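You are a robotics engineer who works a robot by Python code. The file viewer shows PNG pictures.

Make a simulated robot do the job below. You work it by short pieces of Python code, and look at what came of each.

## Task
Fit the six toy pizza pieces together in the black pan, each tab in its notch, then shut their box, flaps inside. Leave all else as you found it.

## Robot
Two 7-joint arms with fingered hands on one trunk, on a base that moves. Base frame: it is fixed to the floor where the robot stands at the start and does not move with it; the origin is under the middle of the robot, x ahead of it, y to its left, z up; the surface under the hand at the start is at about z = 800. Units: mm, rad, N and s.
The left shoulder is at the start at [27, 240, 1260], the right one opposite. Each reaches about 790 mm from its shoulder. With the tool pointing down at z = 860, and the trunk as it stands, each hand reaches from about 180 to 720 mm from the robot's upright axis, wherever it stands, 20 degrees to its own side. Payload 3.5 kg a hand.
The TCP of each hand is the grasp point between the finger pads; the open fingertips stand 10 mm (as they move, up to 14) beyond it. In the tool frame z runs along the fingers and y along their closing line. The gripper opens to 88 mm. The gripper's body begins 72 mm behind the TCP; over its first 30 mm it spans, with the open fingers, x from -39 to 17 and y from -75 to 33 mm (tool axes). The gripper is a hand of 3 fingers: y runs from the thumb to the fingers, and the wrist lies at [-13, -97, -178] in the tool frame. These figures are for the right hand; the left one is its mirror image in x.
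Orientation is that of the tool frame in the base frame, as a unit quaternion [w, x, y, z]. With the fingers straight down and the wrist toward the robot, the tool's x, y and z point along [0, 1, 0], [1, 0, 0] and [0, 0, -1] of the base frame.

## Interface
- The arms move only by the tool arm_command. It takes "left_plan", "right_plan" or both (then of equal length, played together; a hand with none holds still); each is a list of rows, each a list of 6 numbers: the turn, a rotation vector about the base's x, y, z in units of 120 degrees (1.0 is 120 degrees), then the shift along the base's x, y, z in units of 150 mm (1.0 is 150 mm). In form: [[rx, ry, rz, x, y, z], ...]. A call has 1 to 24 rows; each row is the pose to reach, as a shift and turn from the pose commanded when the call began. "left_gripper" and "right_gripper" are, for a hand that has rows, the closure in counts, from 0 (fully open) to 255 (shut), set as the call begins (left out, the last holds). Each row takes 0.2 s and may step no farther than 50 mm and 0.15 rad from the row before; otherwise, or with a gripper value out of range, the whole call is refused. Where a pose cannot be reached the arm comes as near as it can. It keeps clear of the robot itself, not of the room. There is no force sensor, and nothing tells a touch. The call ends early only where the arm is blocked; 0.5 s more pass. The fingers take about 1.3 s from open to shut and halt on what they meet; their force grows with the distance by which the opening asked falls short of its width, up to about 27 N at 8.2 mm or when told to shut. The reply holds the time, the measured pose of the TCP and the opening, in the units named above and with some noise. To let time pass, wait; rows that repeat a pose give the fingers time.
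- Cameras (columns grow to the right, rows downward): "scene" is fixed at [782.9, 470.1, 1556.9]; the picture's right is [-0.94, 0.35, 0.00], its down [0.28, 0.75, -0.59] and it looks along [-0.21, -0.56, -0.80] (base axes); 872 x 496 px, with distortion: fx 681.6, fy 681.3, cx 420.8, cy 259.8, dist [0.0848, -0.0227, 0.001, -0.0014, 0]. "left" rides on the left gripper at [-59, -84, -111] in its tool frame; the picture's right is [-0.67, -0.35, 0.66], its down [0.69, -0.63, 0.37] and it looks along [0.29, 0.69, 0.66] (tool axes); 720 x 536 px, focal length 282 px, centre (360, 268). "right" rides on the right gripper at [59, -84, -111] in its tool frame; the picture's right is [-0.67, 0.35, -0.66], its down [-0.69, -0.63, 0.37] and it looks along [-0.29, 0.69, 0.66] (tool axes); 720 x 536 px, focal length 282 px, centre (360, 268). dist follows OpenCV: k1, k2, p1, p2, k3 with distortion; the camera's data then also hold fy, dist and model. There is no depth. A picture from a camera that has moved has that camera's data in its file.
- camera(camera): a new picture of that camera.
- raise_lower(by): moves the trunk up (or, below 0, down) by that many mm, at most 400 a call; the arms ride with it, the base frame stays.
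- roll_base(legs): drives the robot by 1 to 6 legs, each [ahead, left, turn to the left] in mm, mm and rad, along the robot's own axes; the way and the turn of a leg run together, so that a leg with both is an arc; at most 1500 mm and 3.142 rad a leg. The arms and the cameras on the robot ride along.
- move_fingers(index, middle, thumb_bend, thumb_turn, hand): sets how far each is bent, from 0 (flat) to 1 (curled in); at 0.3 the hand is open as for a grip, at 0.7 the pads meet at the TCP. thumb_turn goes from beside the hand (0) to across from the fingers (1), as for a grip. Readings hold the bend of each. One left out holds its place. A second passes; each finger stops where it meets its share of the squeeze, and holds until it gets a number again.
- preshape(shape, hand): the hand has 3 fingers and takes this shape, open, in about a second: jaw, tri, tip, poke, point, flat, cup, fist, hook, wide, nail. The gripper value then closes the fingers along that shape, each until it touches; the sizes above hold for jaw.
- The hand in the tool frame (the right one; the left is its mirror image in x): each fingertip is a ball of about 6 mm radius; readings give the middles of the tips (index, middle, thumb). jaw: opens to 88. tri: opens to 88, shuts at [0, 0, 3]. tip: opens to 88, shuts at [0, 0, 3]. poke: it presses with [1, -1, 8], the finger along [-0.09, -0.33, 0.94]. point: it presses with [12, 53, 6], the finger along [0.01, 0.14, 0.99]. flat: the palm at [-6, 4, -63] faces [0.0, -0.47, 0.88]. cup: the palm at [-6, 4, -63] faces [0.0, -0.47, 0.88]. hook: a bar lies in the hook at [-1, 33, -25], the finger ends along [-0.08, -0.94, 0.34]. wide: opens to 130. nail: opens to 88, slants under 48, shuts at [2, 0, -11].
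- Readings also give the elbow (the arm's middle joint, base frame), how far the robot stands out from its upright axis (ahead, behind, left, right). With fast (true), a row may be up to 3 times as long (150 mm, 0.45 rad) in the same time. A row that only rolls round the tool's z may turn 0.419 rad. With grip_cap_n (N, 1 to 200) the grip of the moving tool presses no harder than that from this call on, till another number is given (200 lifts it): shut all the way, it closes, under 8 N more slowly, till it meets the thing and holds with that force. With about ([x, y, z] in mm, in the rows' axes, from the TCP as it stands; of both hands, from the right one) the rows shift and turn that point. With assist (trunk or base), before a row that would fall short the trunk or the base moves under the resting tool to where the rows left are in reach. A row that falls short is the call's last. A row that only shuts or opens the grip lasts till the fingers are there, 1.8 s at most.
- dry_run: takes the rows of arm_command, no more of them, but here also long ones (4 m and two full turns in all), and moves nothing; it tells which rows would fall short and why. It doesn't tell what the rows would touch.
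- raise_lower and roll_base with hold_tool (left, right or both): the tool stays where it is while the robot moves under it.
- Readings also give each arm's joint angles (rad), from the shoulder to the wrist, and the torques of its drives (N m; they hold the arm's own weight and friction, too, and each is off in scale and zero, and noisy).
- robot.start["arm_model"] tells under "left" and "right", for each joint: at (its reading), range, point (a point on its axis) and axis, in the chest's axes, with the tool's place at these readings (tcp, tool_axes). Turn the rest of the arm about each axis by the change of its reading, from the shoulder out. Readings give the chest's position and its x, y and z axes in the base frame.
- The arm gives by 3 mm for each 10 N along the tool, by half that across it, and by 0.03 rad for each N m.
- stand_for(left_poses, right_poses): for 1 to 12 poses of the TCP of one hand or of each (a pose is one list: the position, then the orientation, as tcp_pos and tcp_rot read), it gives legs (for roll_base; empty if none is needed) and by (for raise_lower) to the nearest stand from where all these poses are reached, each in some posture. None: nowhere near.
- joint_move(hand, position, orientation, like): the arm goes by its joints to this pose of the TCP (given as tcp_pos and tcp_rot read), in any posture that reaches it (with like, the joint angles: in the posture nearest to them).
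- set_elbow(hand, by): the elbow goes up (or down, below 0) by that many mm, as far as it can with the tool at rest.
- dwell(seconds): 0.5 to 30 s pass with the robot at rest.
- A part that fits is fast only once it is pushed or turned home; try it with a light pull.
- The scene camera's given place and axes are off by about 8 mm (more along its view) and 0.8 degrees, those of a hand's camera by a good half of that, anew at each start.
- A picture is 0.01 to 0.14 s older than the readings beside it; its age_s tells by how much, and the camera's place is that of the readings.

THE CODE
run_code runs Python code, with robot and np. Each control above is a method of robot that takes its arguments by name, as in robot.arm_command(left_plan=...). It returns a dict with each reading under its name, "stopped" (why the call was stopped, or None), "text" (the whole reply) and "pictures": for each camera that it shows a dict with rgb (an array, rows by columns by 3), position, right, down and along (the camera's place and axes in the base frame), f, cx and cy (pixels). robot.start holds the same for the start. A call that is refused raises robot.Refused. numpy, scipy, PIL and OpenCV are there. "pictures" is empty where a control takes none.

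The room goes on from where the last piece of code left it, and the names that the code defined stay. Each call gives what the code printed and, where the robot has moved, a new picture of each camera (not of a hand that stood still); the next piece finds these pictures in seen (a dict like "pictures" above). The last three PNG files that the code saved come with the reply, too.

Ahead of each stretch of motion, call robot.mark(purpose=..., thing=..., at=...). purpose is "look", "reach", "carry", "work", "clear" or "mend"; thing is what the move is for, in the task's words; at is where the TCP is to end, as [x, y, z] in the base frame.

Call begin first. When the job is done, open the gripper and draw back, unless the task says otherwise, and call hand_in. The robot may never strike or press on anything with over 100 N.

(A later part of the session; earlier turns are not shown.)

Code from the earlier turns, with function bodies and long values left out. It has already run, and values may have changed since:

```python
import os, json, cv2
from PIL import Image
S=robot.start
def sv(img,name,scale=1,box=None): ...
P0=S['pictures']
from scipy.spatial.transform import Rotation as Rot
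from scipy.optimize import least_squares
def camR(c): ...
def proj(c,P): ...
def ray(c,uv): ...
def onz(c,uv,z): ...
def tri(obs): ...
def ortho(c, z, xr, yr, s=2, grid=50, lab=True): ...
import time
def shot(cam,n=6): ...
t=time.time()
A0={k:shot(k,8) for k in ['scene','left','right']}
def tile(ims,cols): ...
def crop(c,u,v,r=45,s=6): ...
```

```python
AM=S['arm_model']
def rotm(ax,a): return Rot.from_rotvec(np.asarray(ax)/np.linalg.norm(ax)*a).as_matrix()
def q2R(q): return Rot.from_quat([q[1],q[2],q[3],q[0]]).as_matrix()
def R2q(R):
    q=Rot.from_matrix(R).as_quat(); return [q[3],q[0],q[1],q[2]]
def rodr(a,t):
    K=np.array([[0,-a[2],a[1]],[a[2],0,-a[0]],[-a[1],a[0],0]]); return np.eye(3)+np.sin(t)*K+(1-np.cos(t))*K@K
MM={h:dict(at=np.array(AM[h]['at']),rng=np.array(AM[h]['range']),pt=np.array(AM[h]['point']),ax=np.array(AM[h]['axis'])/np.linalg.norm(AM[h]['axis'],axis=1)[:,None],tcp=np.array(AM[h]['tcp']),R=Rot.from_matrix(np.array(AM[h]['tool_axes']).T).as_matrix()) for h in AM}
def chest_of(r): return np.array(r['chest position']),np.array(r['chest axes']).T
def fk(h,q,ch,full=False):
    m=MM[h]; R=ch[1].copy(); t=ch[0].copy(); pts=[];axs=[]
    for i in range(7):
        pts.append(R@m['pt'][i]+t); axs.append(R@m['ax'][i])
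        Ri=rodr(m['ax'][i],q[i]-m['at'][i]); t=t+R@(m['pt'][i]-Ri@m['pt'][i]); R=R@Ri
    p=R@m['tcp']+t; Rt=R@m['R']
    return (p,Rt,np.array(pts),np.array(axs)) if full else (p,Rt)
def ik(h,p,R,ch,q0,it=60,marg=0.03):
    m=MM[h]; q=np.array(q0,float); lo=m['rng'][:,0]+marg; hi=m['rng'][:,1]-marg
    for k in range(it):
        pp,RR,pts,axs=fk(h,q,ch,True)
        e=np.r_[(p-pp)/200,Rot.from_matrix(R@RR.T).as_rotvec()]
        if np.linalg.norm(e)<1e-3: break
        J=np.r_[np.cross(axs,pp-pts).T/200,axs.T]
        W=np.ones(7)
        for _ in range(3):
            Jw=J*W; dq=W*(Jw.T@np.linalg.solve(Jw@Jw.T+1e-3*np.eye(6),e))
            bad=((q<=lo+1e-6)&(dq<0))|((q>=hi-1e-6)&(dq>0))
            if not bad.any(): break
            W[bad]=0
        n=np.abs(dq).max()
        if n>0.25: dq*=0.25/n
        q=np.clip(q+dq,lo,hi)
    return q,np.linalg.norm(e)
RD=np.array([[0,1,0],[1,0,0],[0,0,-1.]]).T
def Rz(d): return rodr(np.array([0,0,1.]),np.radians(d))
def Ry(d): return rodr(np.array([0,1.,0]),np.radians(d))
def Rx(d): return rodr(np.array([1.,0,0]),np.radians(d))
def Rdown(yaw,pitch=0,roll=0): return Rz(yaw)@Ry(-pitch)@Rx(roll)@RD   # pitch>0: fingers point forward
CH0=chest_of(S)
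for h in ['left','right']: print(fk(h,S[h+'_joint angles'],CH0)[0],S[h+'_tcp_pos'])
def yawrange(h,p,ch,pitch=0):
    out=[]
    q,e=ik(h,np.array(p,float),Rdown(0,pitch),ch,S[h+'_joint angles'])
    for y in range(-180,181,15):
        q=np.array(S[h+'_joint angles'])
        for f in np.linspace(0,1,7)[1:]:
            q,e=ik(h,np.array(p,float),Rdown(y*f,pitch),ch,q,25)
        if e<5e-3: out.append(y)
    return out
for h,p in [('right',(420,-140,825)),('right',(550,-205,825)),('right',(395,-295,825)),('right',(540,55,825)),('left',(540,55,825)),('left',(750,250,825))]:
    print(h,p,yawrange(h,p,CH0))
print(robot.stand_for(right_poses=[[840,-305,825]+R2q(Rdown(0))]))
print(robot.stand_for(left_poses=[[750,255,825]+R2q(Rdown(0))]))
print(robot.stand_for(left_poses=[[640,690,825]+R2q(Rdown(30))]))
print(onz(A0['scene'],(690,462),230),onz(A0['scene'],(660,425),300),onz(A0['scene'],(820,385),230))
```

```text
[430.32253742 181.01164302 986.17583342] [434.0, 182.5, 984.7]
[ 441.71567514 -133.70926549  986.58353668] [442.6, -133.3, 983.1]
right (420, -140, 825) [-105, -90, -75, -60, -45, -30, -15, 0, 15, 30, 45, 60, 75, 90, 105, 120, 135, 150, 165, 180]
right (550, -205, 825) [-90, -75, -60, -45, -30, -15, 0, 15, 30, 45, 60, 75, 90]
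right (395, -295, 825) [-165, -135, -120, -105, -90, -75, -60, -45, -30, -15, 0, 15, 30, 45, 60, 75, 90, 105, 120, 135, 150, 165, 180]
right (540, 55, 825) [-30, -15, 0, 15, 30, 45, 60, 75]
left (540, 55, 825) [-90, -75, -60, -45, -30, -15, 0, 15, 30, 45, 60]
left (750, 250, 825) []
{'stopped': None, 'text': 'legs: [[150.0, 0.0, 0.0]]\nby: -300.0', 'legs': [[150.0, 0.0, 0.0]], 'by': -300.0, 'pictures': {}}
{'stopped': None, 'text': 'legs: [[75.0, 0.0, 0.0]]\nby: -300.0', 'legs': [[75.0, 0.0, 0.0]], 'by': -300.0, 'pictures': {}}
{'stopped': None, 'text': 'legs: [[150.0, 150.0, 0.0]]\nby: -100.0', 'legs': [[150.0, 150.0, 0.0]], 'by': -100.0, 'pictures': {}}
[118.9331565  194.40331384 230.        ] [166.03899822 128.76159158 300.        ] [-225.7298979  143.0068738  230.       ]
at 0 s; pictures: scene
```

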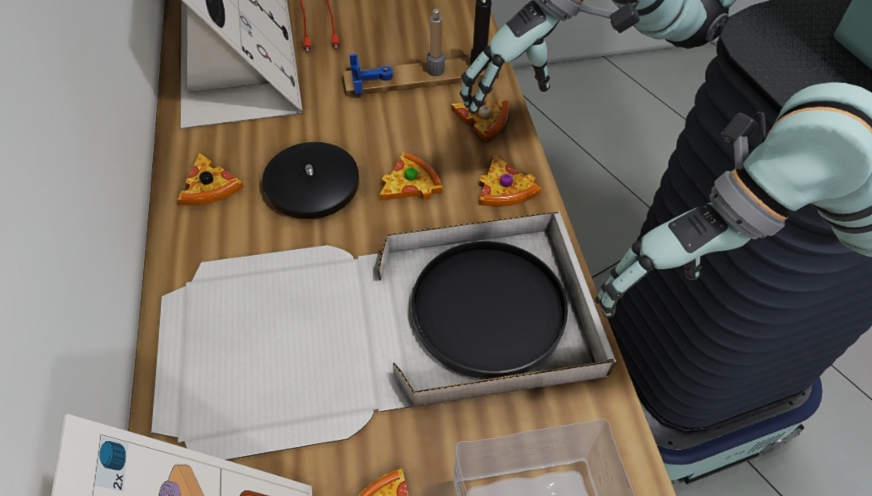

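```python
def cropg(c,u,v,r=12,s=12,lab=None,marks=None):
    u=int(round(u)); v=int(round(v))
    im=crop(c,u,v,r,s).copy()
    step=5 if r<=20 else (10 if r<=60 else 20)
    for k in range(-r,r+1):
        if (u+k)%step==0:
            x=int((k+r)*s); cv2.line(im,(x,0),(x,8),(255,0,255),1); cv2.putText(im,str(u+k),(x-12,20),0,0.35,(255,0,255),1)
            for j in range(-r,r+1):
                if (v+j)%step==0: cv2.circle(im,(x,int((j+r)*s)),1,(255,0,255),-1)
        if (v+k)%step==0:
            y=int((k+r)*s); cv2.line(im,(0,y),(8,y),(255,0,255),1); cv2.putText(im,str(v+k),(10,y+4),0,0.35,(255,0,255),1)
    if marks is not None:
        for m in marks: cv2.drawMarker(im,(int(round((m[0]-u+r)*s)),int(round((m[1]-v+r)*s))),(0,255,0),cv2.MARKER_CROSS,9,1)
    if lab: cv2.putText(im,lab,(30,im.shape[0]-6),0,0.5,(0,0,255),1)
    return im
F={ 'lidFR':{'scene':(161.7,296.2),'left':(474.7,18.5),'right':(377,159.5)},
    'lidFL':{'scene':(152,432),'left':(364,118),'right':(322.5,81)},
    'flapR':{'scene':(201,261.7),'left':(474.7,18.5),'right':(381,185)},
    'flapL':{'scene':(186,447),'left':(355,142),'right':(294,60.5)},
    'boxBR':{'scene':(388,235),'left':(552,55),'right':(309,210)},
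    'boxBL':{'scene':(414,391),'left':(389,197),'right':(184,43)},
    'boxFR':{'scene':(558,212),'right':(94,327)},
    'boxFL':{'scene':(614,360),'left':(460,352)}}
F['lidFR']['left']=(440,35.5)
ims=[]
for k in F:
    for cam in ['scene','left','right']:
        ims.append(cropg(A0[cam],*F[k][cam],lab=k+' '+cam) if cam in F[k] else np.zeros((288,288,3),np.uint8))
sv(tile(ims,6),'a.png')
```

```text
at 0 s; pictures: a.png
```

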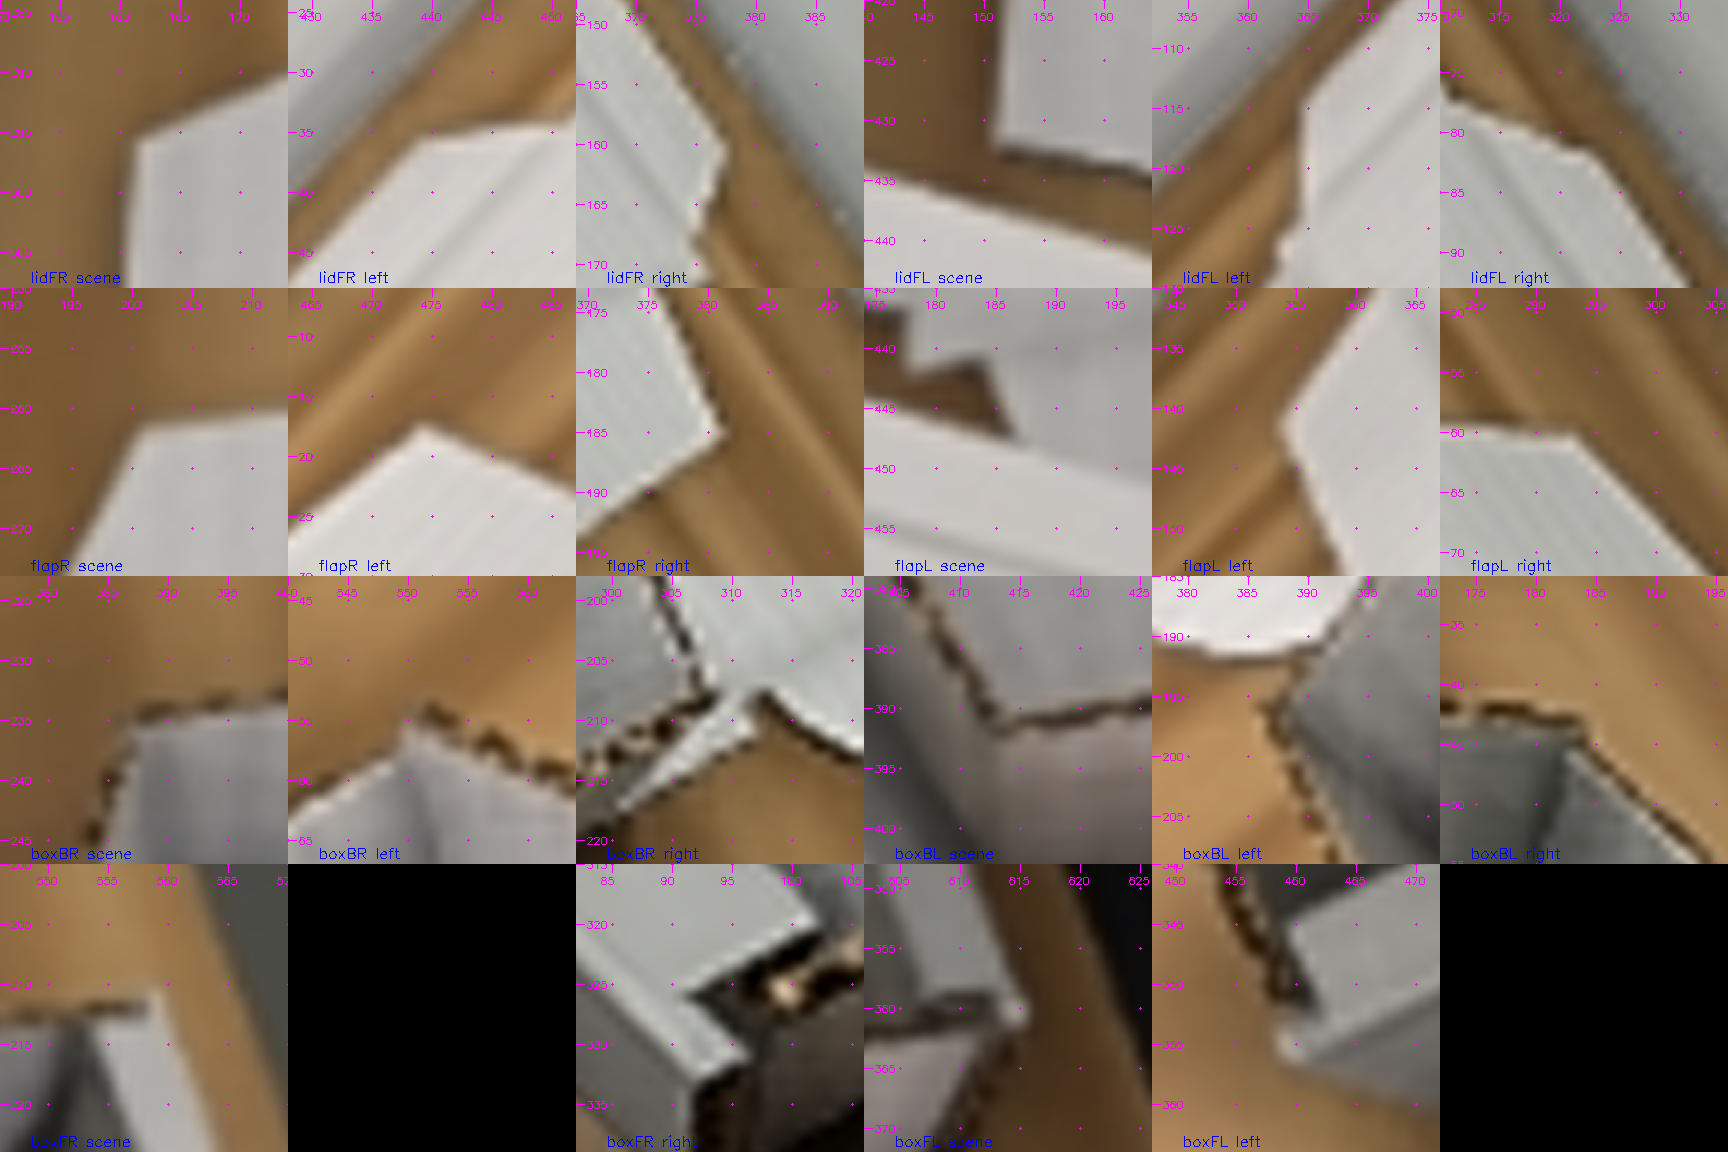

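```python
CAL={k:np.zeros(6) for k in ['scene','left','right']}
def corr(c,x):
    R=camR(c); d=dict(c); d['position']=np.asarray(c['position'],float)+R.T@x[:3]
    R2=(R.T@Rot.from_rotvec(np.radians(x[3:])).as_matrix()).T
    d['right'],d['down'],d['along']=R2; return d
F={'lidFR':{'scene':(161.4,295.6),'left':(438.8,35.7),'right':(377.8,160.5)},
'lidFL':{'scene':(150.9,432.2),'left':(364.7,114.3),'right':(322.8,82.2)},
'flapR':{'scene':(200.8,261.8),'left':(474.2,17.4),'right':(381.4,185.3)},
'flapL':{'left':(353.5,141.5),'right':(293.3,60.3)},
'boxBR':{'scene':(386.7,234.6),'left':(550.8,54.7),'right':(308.3,208.3)},
'boxBL':{'scene':(413.0,391.5),'left':(387.0,196.3),'right':(183.5,43.2)},
'boxFR':{'scene':(559.3,210.3),'right':(93.8,332.5)},
'boxFL':{'scene':(615.3,361.3),'left':(459.0,356.0)},
'gA':{'scene':(379.0,194.8),'right':(341.3,276.7)},
'gCW':{'scene':(442.2,184.8),'right':(300.2,316.7)},
'gCCW':{'scene':(403.5,151.7),'right':(360.7,342.2)},
'pA':{'scene':(494.7,154.3),'right':(274.75,418.75)},
'pCW':{'scene':(479,198.3),'right':(249.75,323.5)},
'pCCW':{'scene':(540.2,186.7),'right':(164,407.5)},
'wA':{'scene':(450.8,103.7),'right':(372.4,461.6)},
'rCW':{'scene':(402.0,467.8),'right':(156.0,11.6),'left':(356.8,223.8)},
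}
names=list(F); X0=np.array([tri([(A0[c],uv) for c,uv in F[k].items()])[0] for k in names])
cams=['scene','left','right']
def res(x):
    cc={c:corr(A0[c],x[6*i:6*i+6]) for i,c in enumerate(cams)}
    X=x[18:-2].reshape(-1,3); r=[]
    for k,p in zip(names,X):
        for c,uv in F[k].items(): r+=list((proj(cc[c],p)-uv)/0.5)
        if k[0] in 'gpwr': r.append((p[2]-x[-1])/0.3)
        if k[:3] in('lid','fla'): r.append((p[2]-x[-2])/2)
    r+=list(x[:6]/[5,5,8,.5,.5,.5])+list(x[6:12]/[3,3,3,.3,.3,.3])+list(x[12:18]/[3,3,3,.3,.3,.3])
    return np.array(r)
s=least_squares(res,np.r_[np.zeros(18),X0.ravel(),802,812],loss='soft_l1')
np.set_printoptions(precision=2,suppress=True,linewidth=160)
print(s.cost,s.x[:18].reshape(3,6),s.x[-2:])
X=s.x[18:-2].reshape(-1,3); PT=dict(zip(names,X))
for i,c in enumerate(cams): CAL[c]=s.x[6*i:6*i+6]
for k,p,p0 in zip(names,X,X0): print(k,p,p0,[proj(corr(A0[c],CAL[c]),p)-uv for c,uv in F[k].items()])
for a in 'gp': print(np.linalg.norm(PT[a+'A']-PT[a+'CW']),np.linalg.norm(PT[a+'A']-PT[a+'CCW']),np.linalg.norm(PT[a+'CW']-PT[a+'CCW']))
print(np.sqrt(np.diag(np.linalg.inv(s.jac.T@s.jac)))[[*range(18),-2,-1]])
```

```text
14.613461239551585 [[ 1.16 -1.07 -0.92 -0.17 -0.4   0.28]
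 [-0.89 -0.89  2.01 -0.44  0.04 -0.12]
 [-0.33  1.4  -0.93 -0.04  0.01  0.41]] [804.46 813.49]
lidFR [ 933.73 -116.48  804.64] [ 926.57 -115.06  808.7 ] [array([-0.04,  0.05]), array([ 0.18, -0.13]), array([-0.19, -0.14])]
lidFL [969.11  68.98 804.32] [962.42  68.47 807.51] [array([-0.04, -0.12]), array([-0.03,  0.34]), array([ 0.11, -0.04])]
flapR [ 876.99 -154.09  804.41] [ 870.08 -152.16  808.74] [array([-0.04, -0.09]), array([-0.  ,  0.02]), array([-0.11, -0.02])]
flapL [930.66 124.08 804.48] [912.81 119.7  814.01] [array([-0.03, -0.02]), array([-0.02,  0.02])]
boxBR [632.78 -81.69 840.52] [628.11 -80.74 844.57] [array([0.12, 0.14]), array([0.02, 0.01]), array([ 0.2 , -0.01])]
boxBL [677.12 145.91 840.86] [673.11 144.26 842.49] [array([0.49, 0.17]), array([-1.25, -0.42]), array([0.04, 0.44])]
boxFR [398.36 -38.45 841.26] [396.27 -37.77 846.22] [array([-0.57, -0.12]), array([-0.14,  0.01])]
boxFL [442.71 191.32 839.98] [439.78 190.71 843.97] [array([0.18, 0.09]), array([ 0.05, -0.15])]
gA [ 613.31 -177.49  813.36] [ 609.53 -174.89  817.17] [array([ 0.4 , -0.37]), array([ 0.27, -0.69])]
gCW [ 522.37 -159.66  813.61] [ 518.48 -155.95  823.04] [array([-0.25,  1.64]), array([-0.02,  0.45])]
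gCCW [ 551.86 -247.41  813.55] [ 548.24 -241.45  821.73] [array([-0.33, -0.  ]), array([-0.31,  0.17])]
pA [ 423.44 -193.    813.5 ] [ 421.97 -187.9   822.96] [array([-0.22, -0.14]), array([-0.16,  0.01])]
pCW [ 480.2  -119.12  813.46] [ 477.62 -116.97  819.54] [array([ 0.24, -0.03]), array([ 0.13, -0.09])]
pCCW [ 387.45 -107.97  813.46] [ 386.39 -106.21  820.21] [array([ 0.45, -0.03]), array([ 0.12, -0.07])]
wA [ 443.5  -322.53  813.51] [ 442.37 -312.47  825.38] [array([-0.07,  0.1 ]), array([0.  , 0.05])]
rCW [715.93 213.69 813.49] [712.07 211.75 816.25] [array([-0.33, -0.19]), array([ 0.04, -0.26]), array([0.34, 1.22])]
92.67210656143504 93.08878437612294 92.57379931854761
93.16366177838275 92.33233167264426 93.41846678094971
[3.91 3.91 6.78 0.21 0.24 0.26 2.4  2.34 2.53 0.28 0.21 0.22 2.37 2.75 2.43 0.2  0.23 0.21 4.56 4.03]
at 0 s; pictures: none, as the robot has not moved
```

```python
C0={c:corr(A0[c],CAL[c]) for c in cams}
def pview(c,apex,ang,z,s=5,xr=(-15,110),yr=(-62,62),grid=10):
    # piece frame: x along the bisector (picture right), y CCW (picture up)
    xs=np.arange(xr[0],xr[1],1/s); ys=np.arange(yr[1],yr[0],-1/s); X,Y=np.meshgrid(xs,ys)
    a=np.radians(ang); W=np.stack([apex[0]+X*np.cos(a)-Y*np.sin(a),apex[1]+X*np.sin(a)+Y*np.cos(a),np.full_like(X,z)],-1)
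    uv=proj(c,W).astype(np.float32); im=cv2.remap(np.ascontiguousarray(c['rgb']),uv[...,0],uv[...,1],cv2.INTER_CUBIC)
    if grid:
        for x in np.arange(np.ceil(xr[0]/grid)*grid,xr[1],grid):
            cv2.putText(im,str(int(x)),(int((x-xr[0])*s)-6,10),0,0.35,(0,255,255),1)
            for y in np.arange(np.ceil(yr[0]/grid)*grid,yr[1],grid):
                cv2.circle(im,(int(round((x-xr[0])*s)),int(round((yr[1]-y)*s))),1,(0,0,255),-1)
        for y in np.arange(np.ceil(yr[0]/grid)*grid,yr[1],grid): cv2.putText(im,str(int(y)),(0,int((yr[1]-y)*s)+4),0,0.35,(0,255,255),1)
    return im
def angof(v): return np.degrees(np.arctan2(v[1],v[0]))
aP=angof((PT['pCW']+PT['pCCW'])/2-PT['pA']); aG=angof((PT['gCW']+PT['gCCW'])/2-PT['gA']); print(aP,aG)
bA=onz(C0['scene'],(199.2,152.3),813.5); print(bA)
sv(tile([pview(C0['right'],PT['pA'],aP-30*k,813.5,8,(-10,105),(-25,25) if k else (-25,25),5) for k in (1,-1)]+[pview(C0['right'],PT['gA'],aG-30*k,813.5,8,(-10,105),(-25,25),5) for k in (1,-1)],2),'a.png')
sv(tile([pview(C0['right'],PT['pA'],aP,813.5,4),pview(C0['scene'],PT['pA'],aP,813.5,4),pview(C0['right'],PT['gA'],aG,813.5,4),pview(C0['scene'],PT['gA'],aG,813.5,4),pview(C0['right'],PT['wA'],135,813.5,4),pview(C0['scene'],PT['wA'],135,813.5,4),pview(C0['scene'],bA,90,813.5,4),pview(C0['left'],(722,305),-66,813.5,4),pview(C0['left'],(590,722),-45,813.5,4)],3),'b.png')
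```

```text
82.5545020930681 -161.13162742852305
[ 842.65 -354.34  813.5 ]
at 0 s; pictures: a.png, b.png
```

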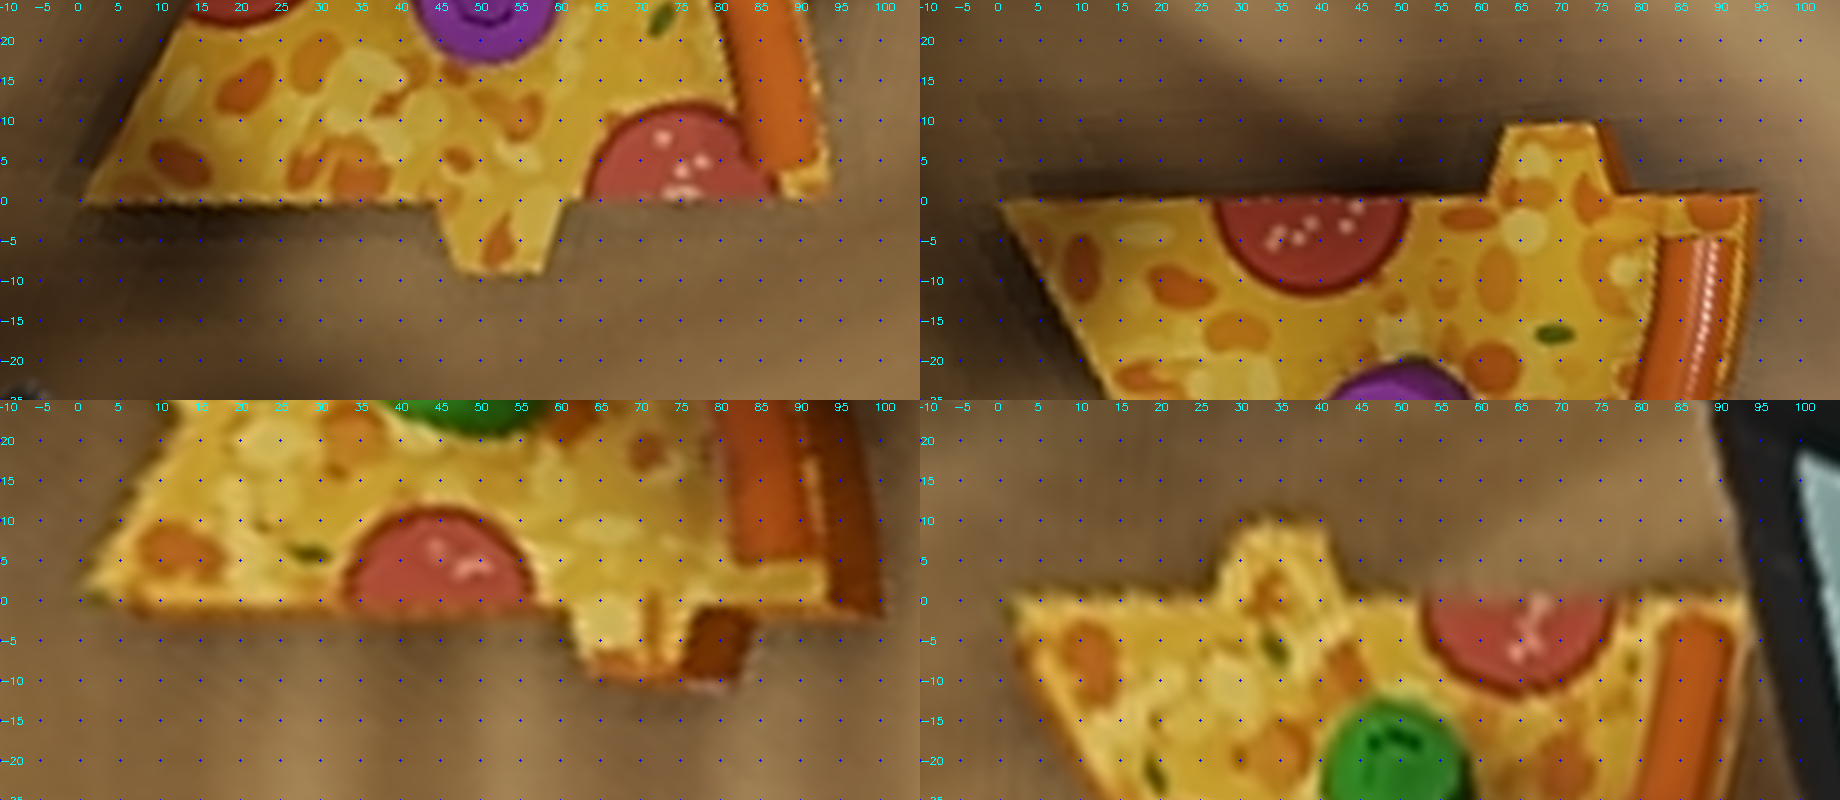

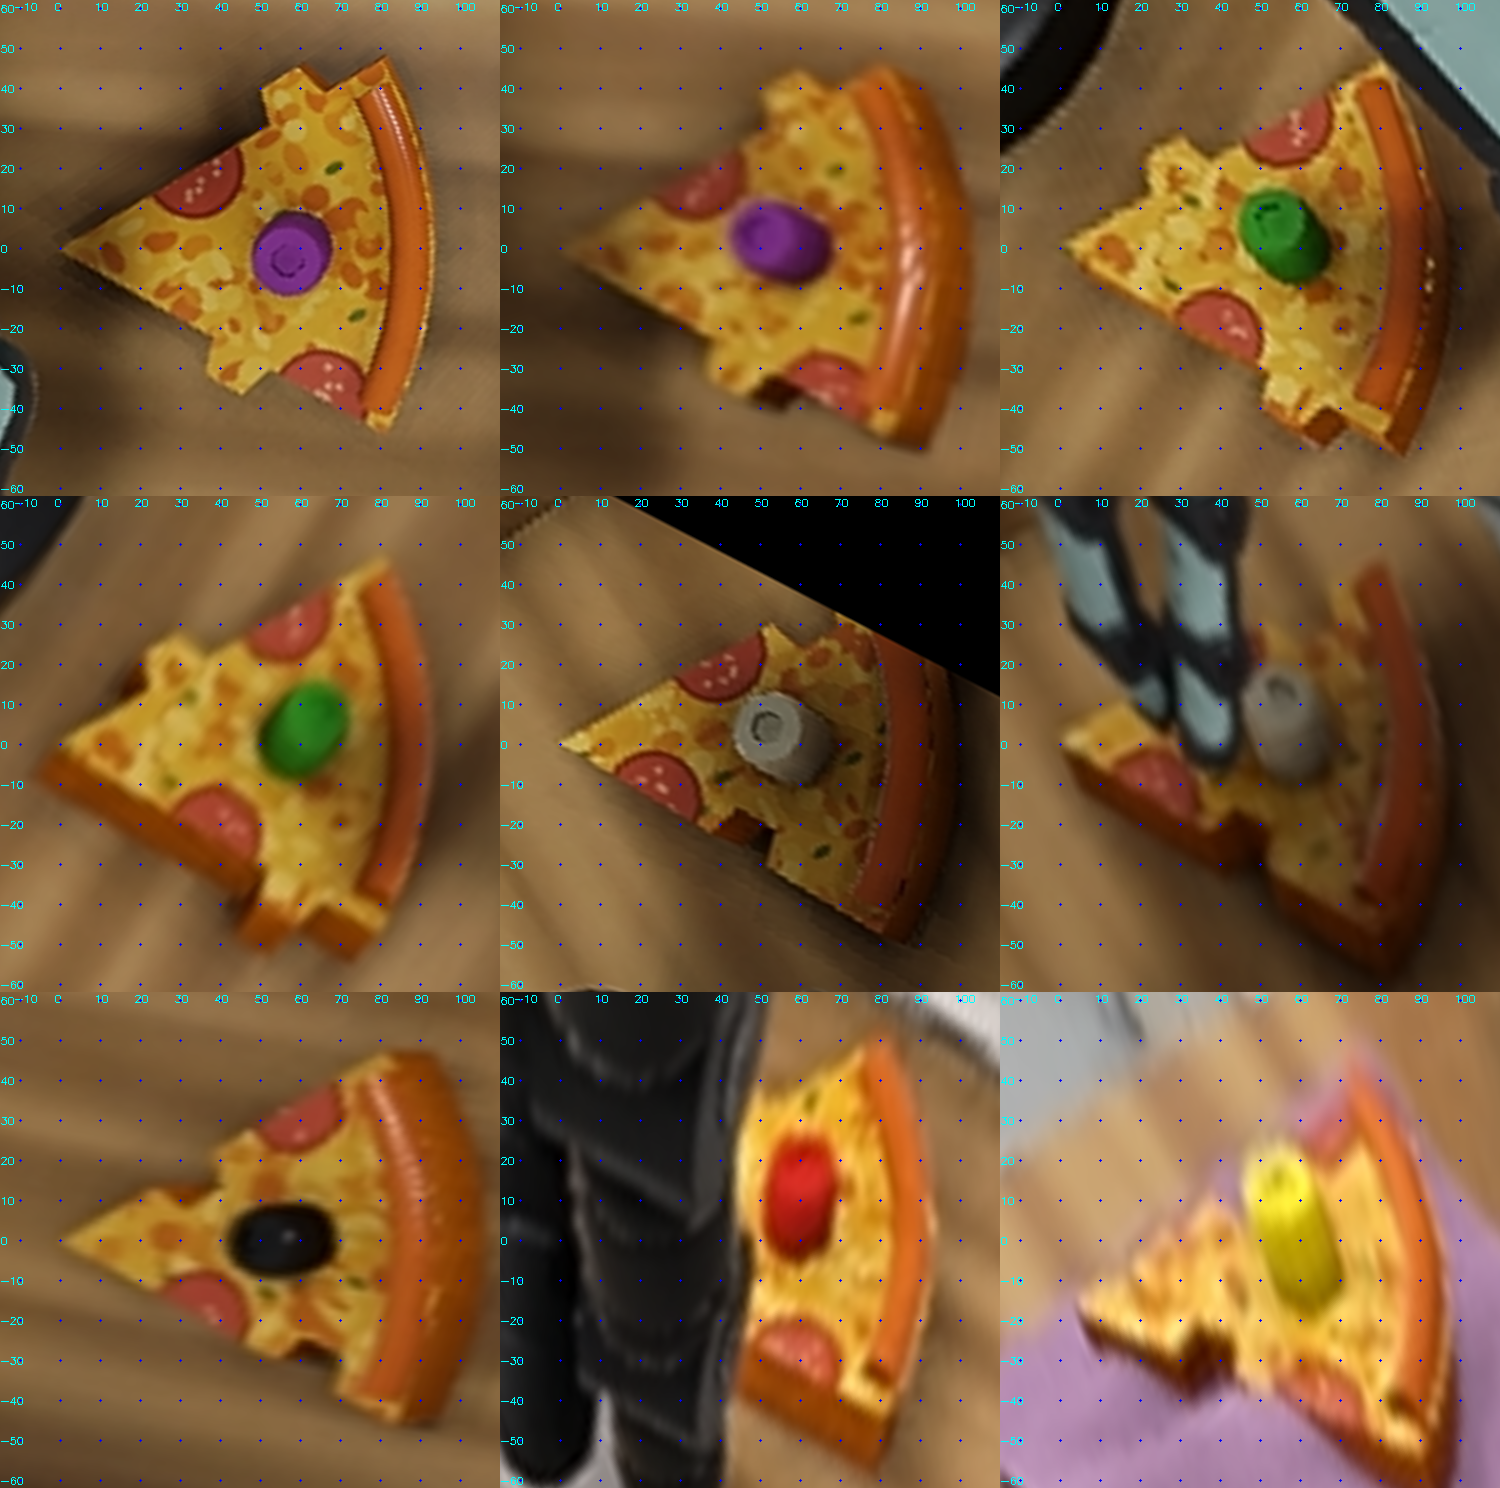

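```python
def gam(im,g=0.55): return (255*(im/255.)**g).astype(np.uint8)
def gc(c,g=0.55):
    d=dict(c); d['rgb']=gam(c['rgb'],g); return d
sv(tile([ortho(gc(C0[k]),817,(420,680),(-70,190),2.3,20) for k in cams],3),'a.png')
sv(gam(A0['scene']['rgb']),'b.png',5,(350,200,630,420))
sv(gam(A0['left']['rgb'],0.7),'c.png',4,(340,0,720,370))
```

```text
at 0 s; pictures: a.png, b.png, c.png
```

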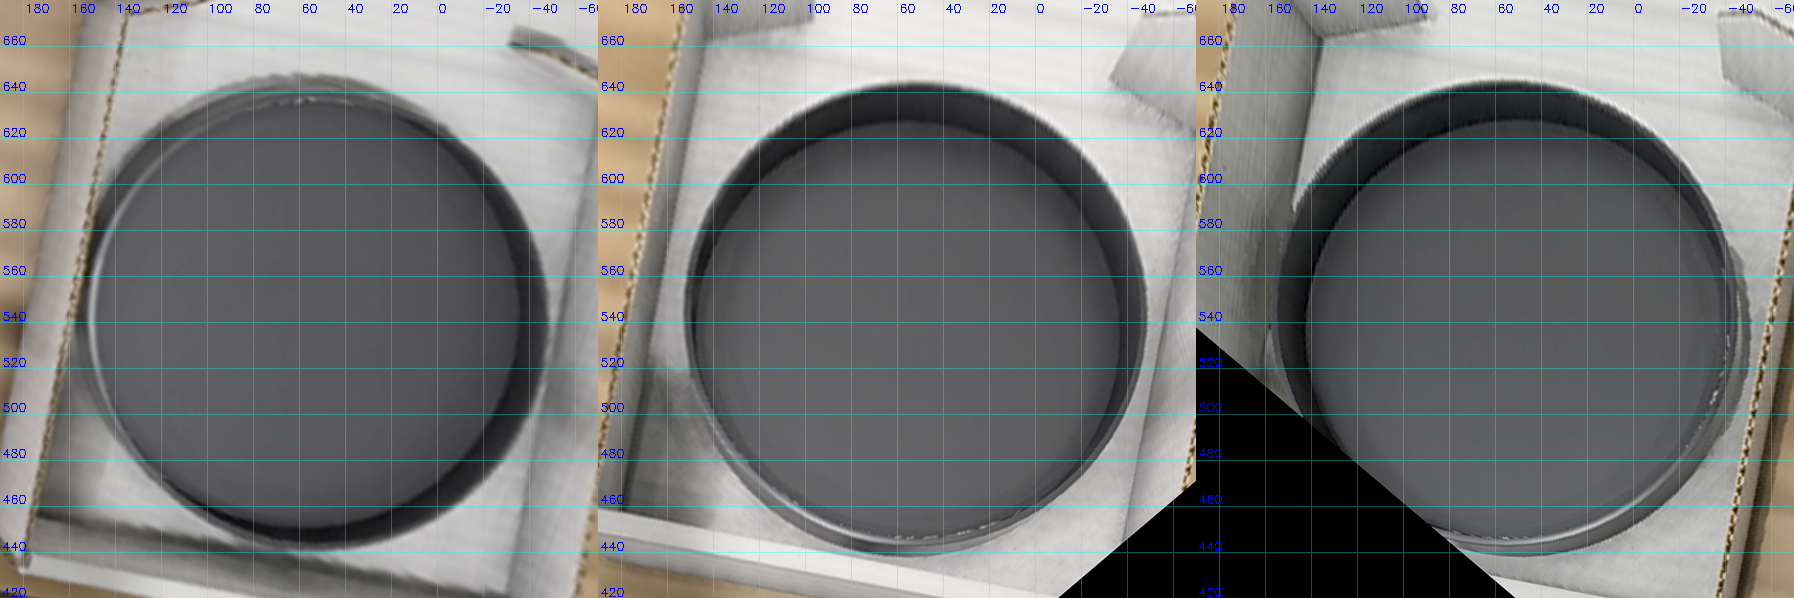

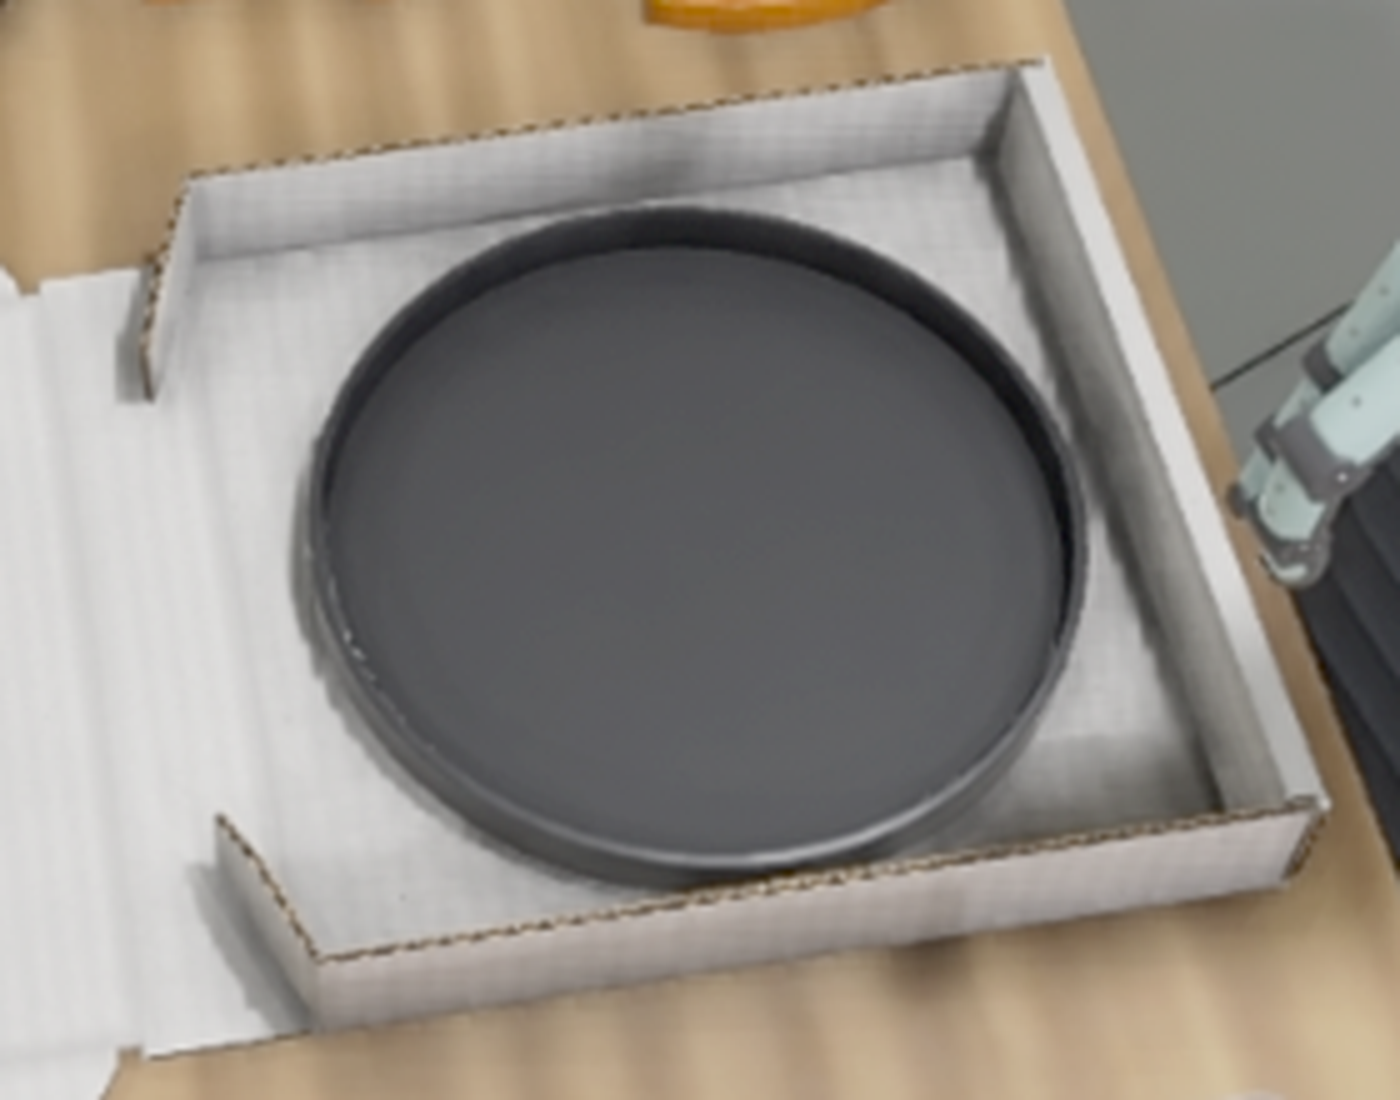

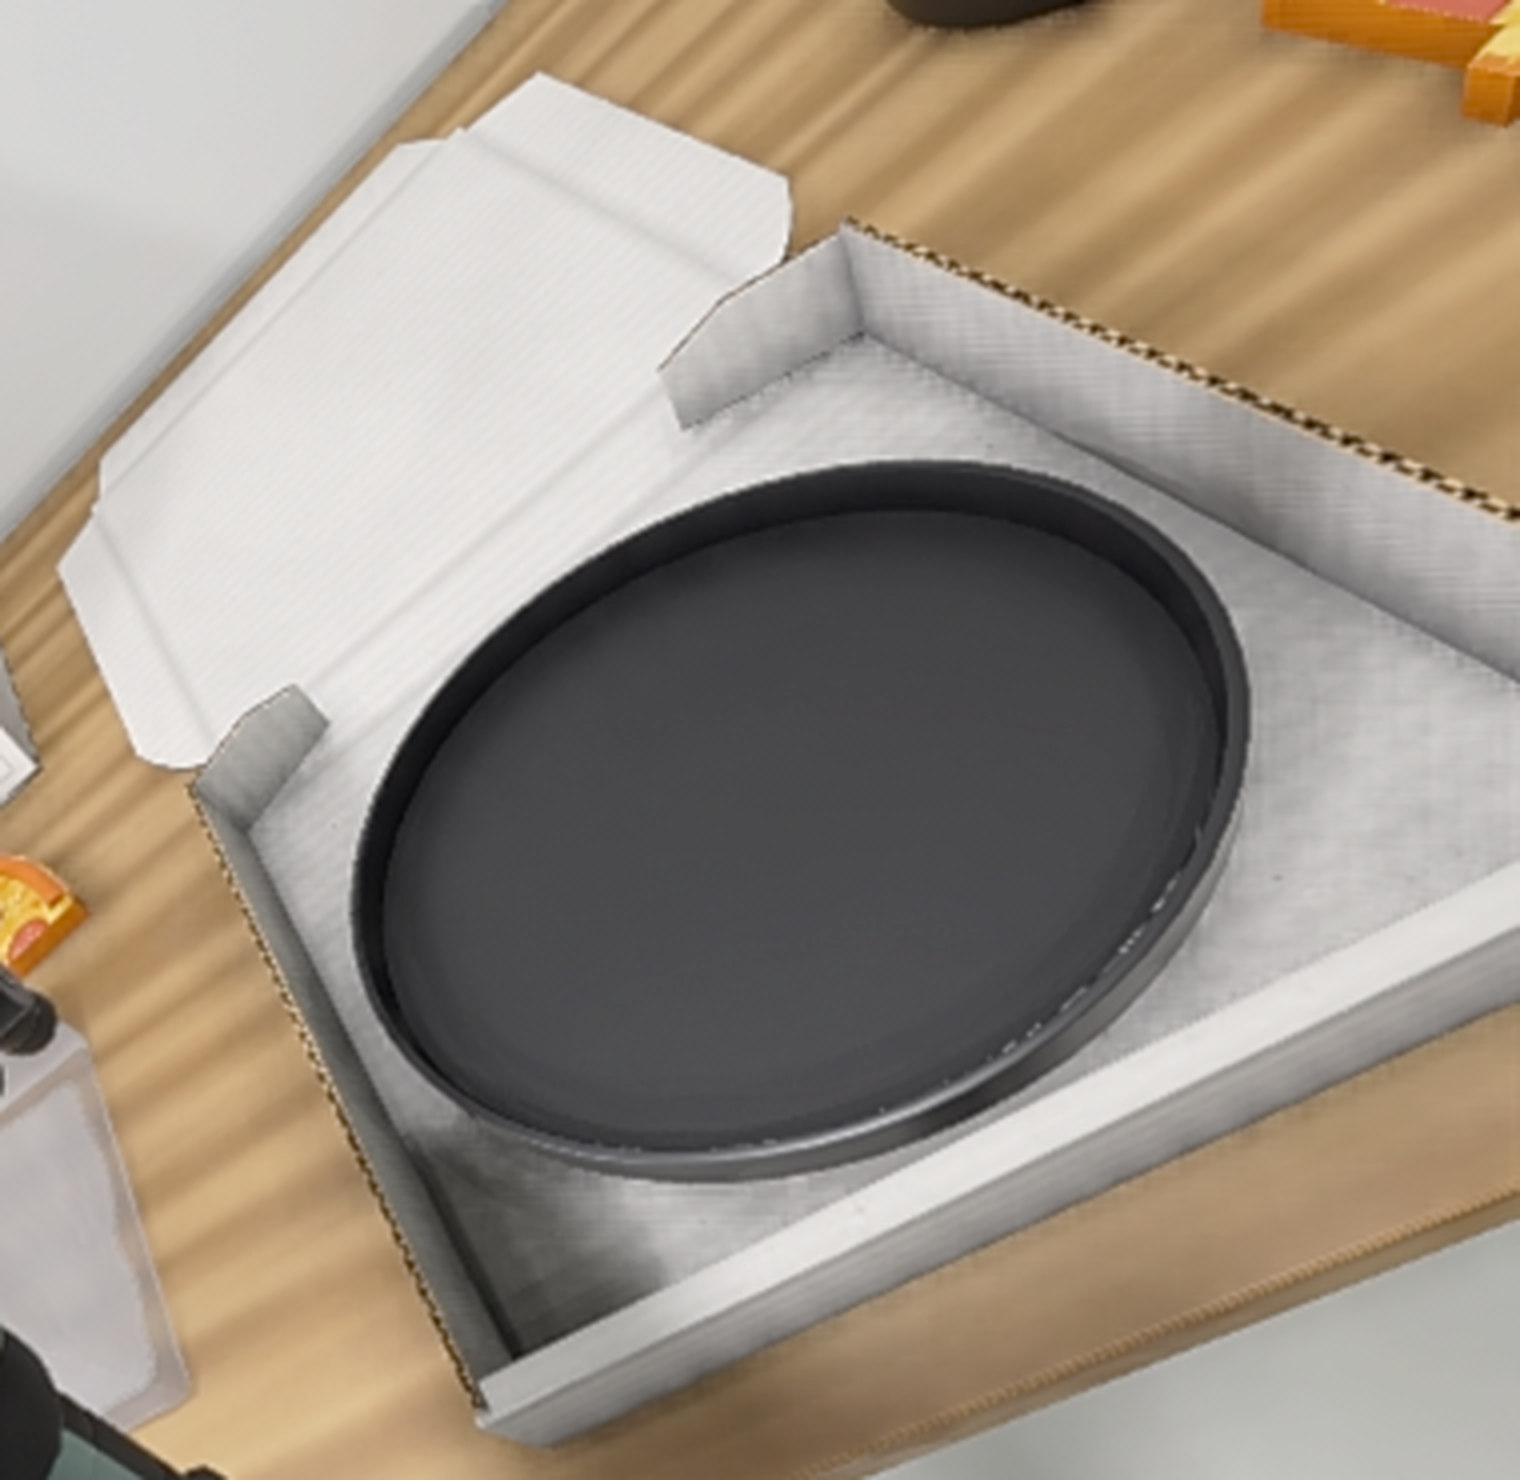

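```python
def ony(c,uv,y):
    d=ray(c,uv); p=np.asarray(c['position'],float); return p+d*(y-p[1])/d[1]
for uv in [(720,45),(690,120),(650,215),(612,315),(640,410)]:
    print(uv,[ony(C0['scene'],uv,y) for y in (-150,-100,-50,50)])
sv(gam(A0['scene']['rgb'],0.6),'a.png',3,(520,0,872,496))
for nm,kw in [('blk',dict(right_poses=[[843,-295,826]+R2q(Rdown(0))])),('800',dict(right_poses=[[800,-260,826]+R2q(Rdown(0))])),('750',dict(right_poses=[[750,-260,826]+R2q(Rdown(0))])),('700',dict(right_poses=[[700,-260,826]+R2q(Rdown(0))])),('680',dict(right_poses=[[680,-260,826]+R2q(Rdown(0))])),('720',dict(right_poses=[[720,-260,826]+R2q(Rdown(0))])),('900',dict(right_poses=[[900,-260,826]+R2q(Rdown(0))]))]:
    print(nm,robot.stand_for(**kw)['text'].replace('\n',' '))
for x in (640,680,720,760,800):
    print(x,robot.dry_run(right_plan=[[0,0,0,(x-442.6)/150,(-260+133)/150,(826-983)/150]])['text'])
```

```text
(720, 45) [array([ 113.99, -150.  ,  952.67]), array([ 167.82, -100.  , 1001.49]), array([ 221.65,  -50.  , 1050.31]), array([ 329.31,   50.  , 1147.96])]
(690, 120) [array([ 111.06, -150.  ,  815.06]), array([ 165.12, -100.  ,  874.98]), array([219.19, -50.  , 934.89]), array([ 327.32,   50.  , 1054.73])]
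(650, 215) [array([ 112.06, -150.  ,  585.95]), array([ 166.04, -100.  ,  664.34]), array([220.03, -50.  , 742.73]), array([328. ,  50. , 899.5])]
(612, 315) [array([ 103.68, -150.  ,  232.09]), array([ 158.34, -100.  ,  339.  ]), array([213.  , -50.  , 445.92]), array([322.32,  50.  , 659.75])]
(640, 410) [array([-172.16, -150.  , -495.84]), array([ -95.26, -100.  , -330.24]), array([ -18.36,  -50.  , -164.64]), array([135.44,  50.  , 166.55])]
blk legs: [[150.0, 0.0, 0.0]] by: -300.0
800 legs: [[150.0, 0.0, 0.0]] by: -200.0
750 legs: [[150.0, 0.0, 0.0]] by: -100.0
700 legs: [] by: -300.0
680 legs: [] by: -300.0
720 legs: [[75.0, 0.0, 0.0]] by: -200.0
900 legs: [[300.0, 0.0, 0.0]] by: -200.0
640 every row is in reach
right fingertips at the last pose, as now bent (base frame): [[689.0, -255.0, 826.0], [690.0, -269.0, 825.0], [590.0, -260.0, 827.0]]
680 right hand would fall short: row 1 (row 1: the arm is stretched; short by 15.0 mm and 0.0 rad; the last pose is in reach with the trunk moved by -100.0 mm; with assist the robot looks for a place from which the rows are in reach)
right fingertips at the last pose, as now bent (base frame): [[729.0, -255.0, 826.0], [730.0, -269.0, 825.0], [630.0, -260.0, 827.0]]
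720 right hand would fall short: row 1 (row 1: the arm is stretched; short by 54.0 mm and 0.0 rad; the last pose is in reach with the trunk moved by -150.0 mm; with assist the robot looks for a place from which the rows are in reach)
right fingertips at the last pose, as now bent (base frame): [[769.0, -255.0, 826.0], [770.0, -269.0, 825.0], [670.0, -260.0, 827.0]]
760 right hand would fall short: row 1 (row 1: the arm is stretched; short by 92.0 mm and 0.0 rad; the last pose is in reach with the trunk moved by -250.0 mm; with assist the robot looks for a place from which the rows are in reach)
right fingertips at the last pose, as now bent (base frame): [[809.0, -255.0, 826.0], [810.0, -269.0, 825.0], [710.0, -260.0, 827.0]]
800 right hand would fall short: row 1 (row 1: the arm is stretched; short by 129.0 mm and 0.0 rad; the last pose is in reach with the trunk moved by -300.0 mm; with assist the robot looks for a place from which the rows are in reach)
right fingertips at the last pose, as now bent (base frame): [[849.0, -255.0, 826.0], [850.0, -269.0, 825.0], [750.0, -260.0, 827.0]]
at 0 s; pictures: scene, a.png
```

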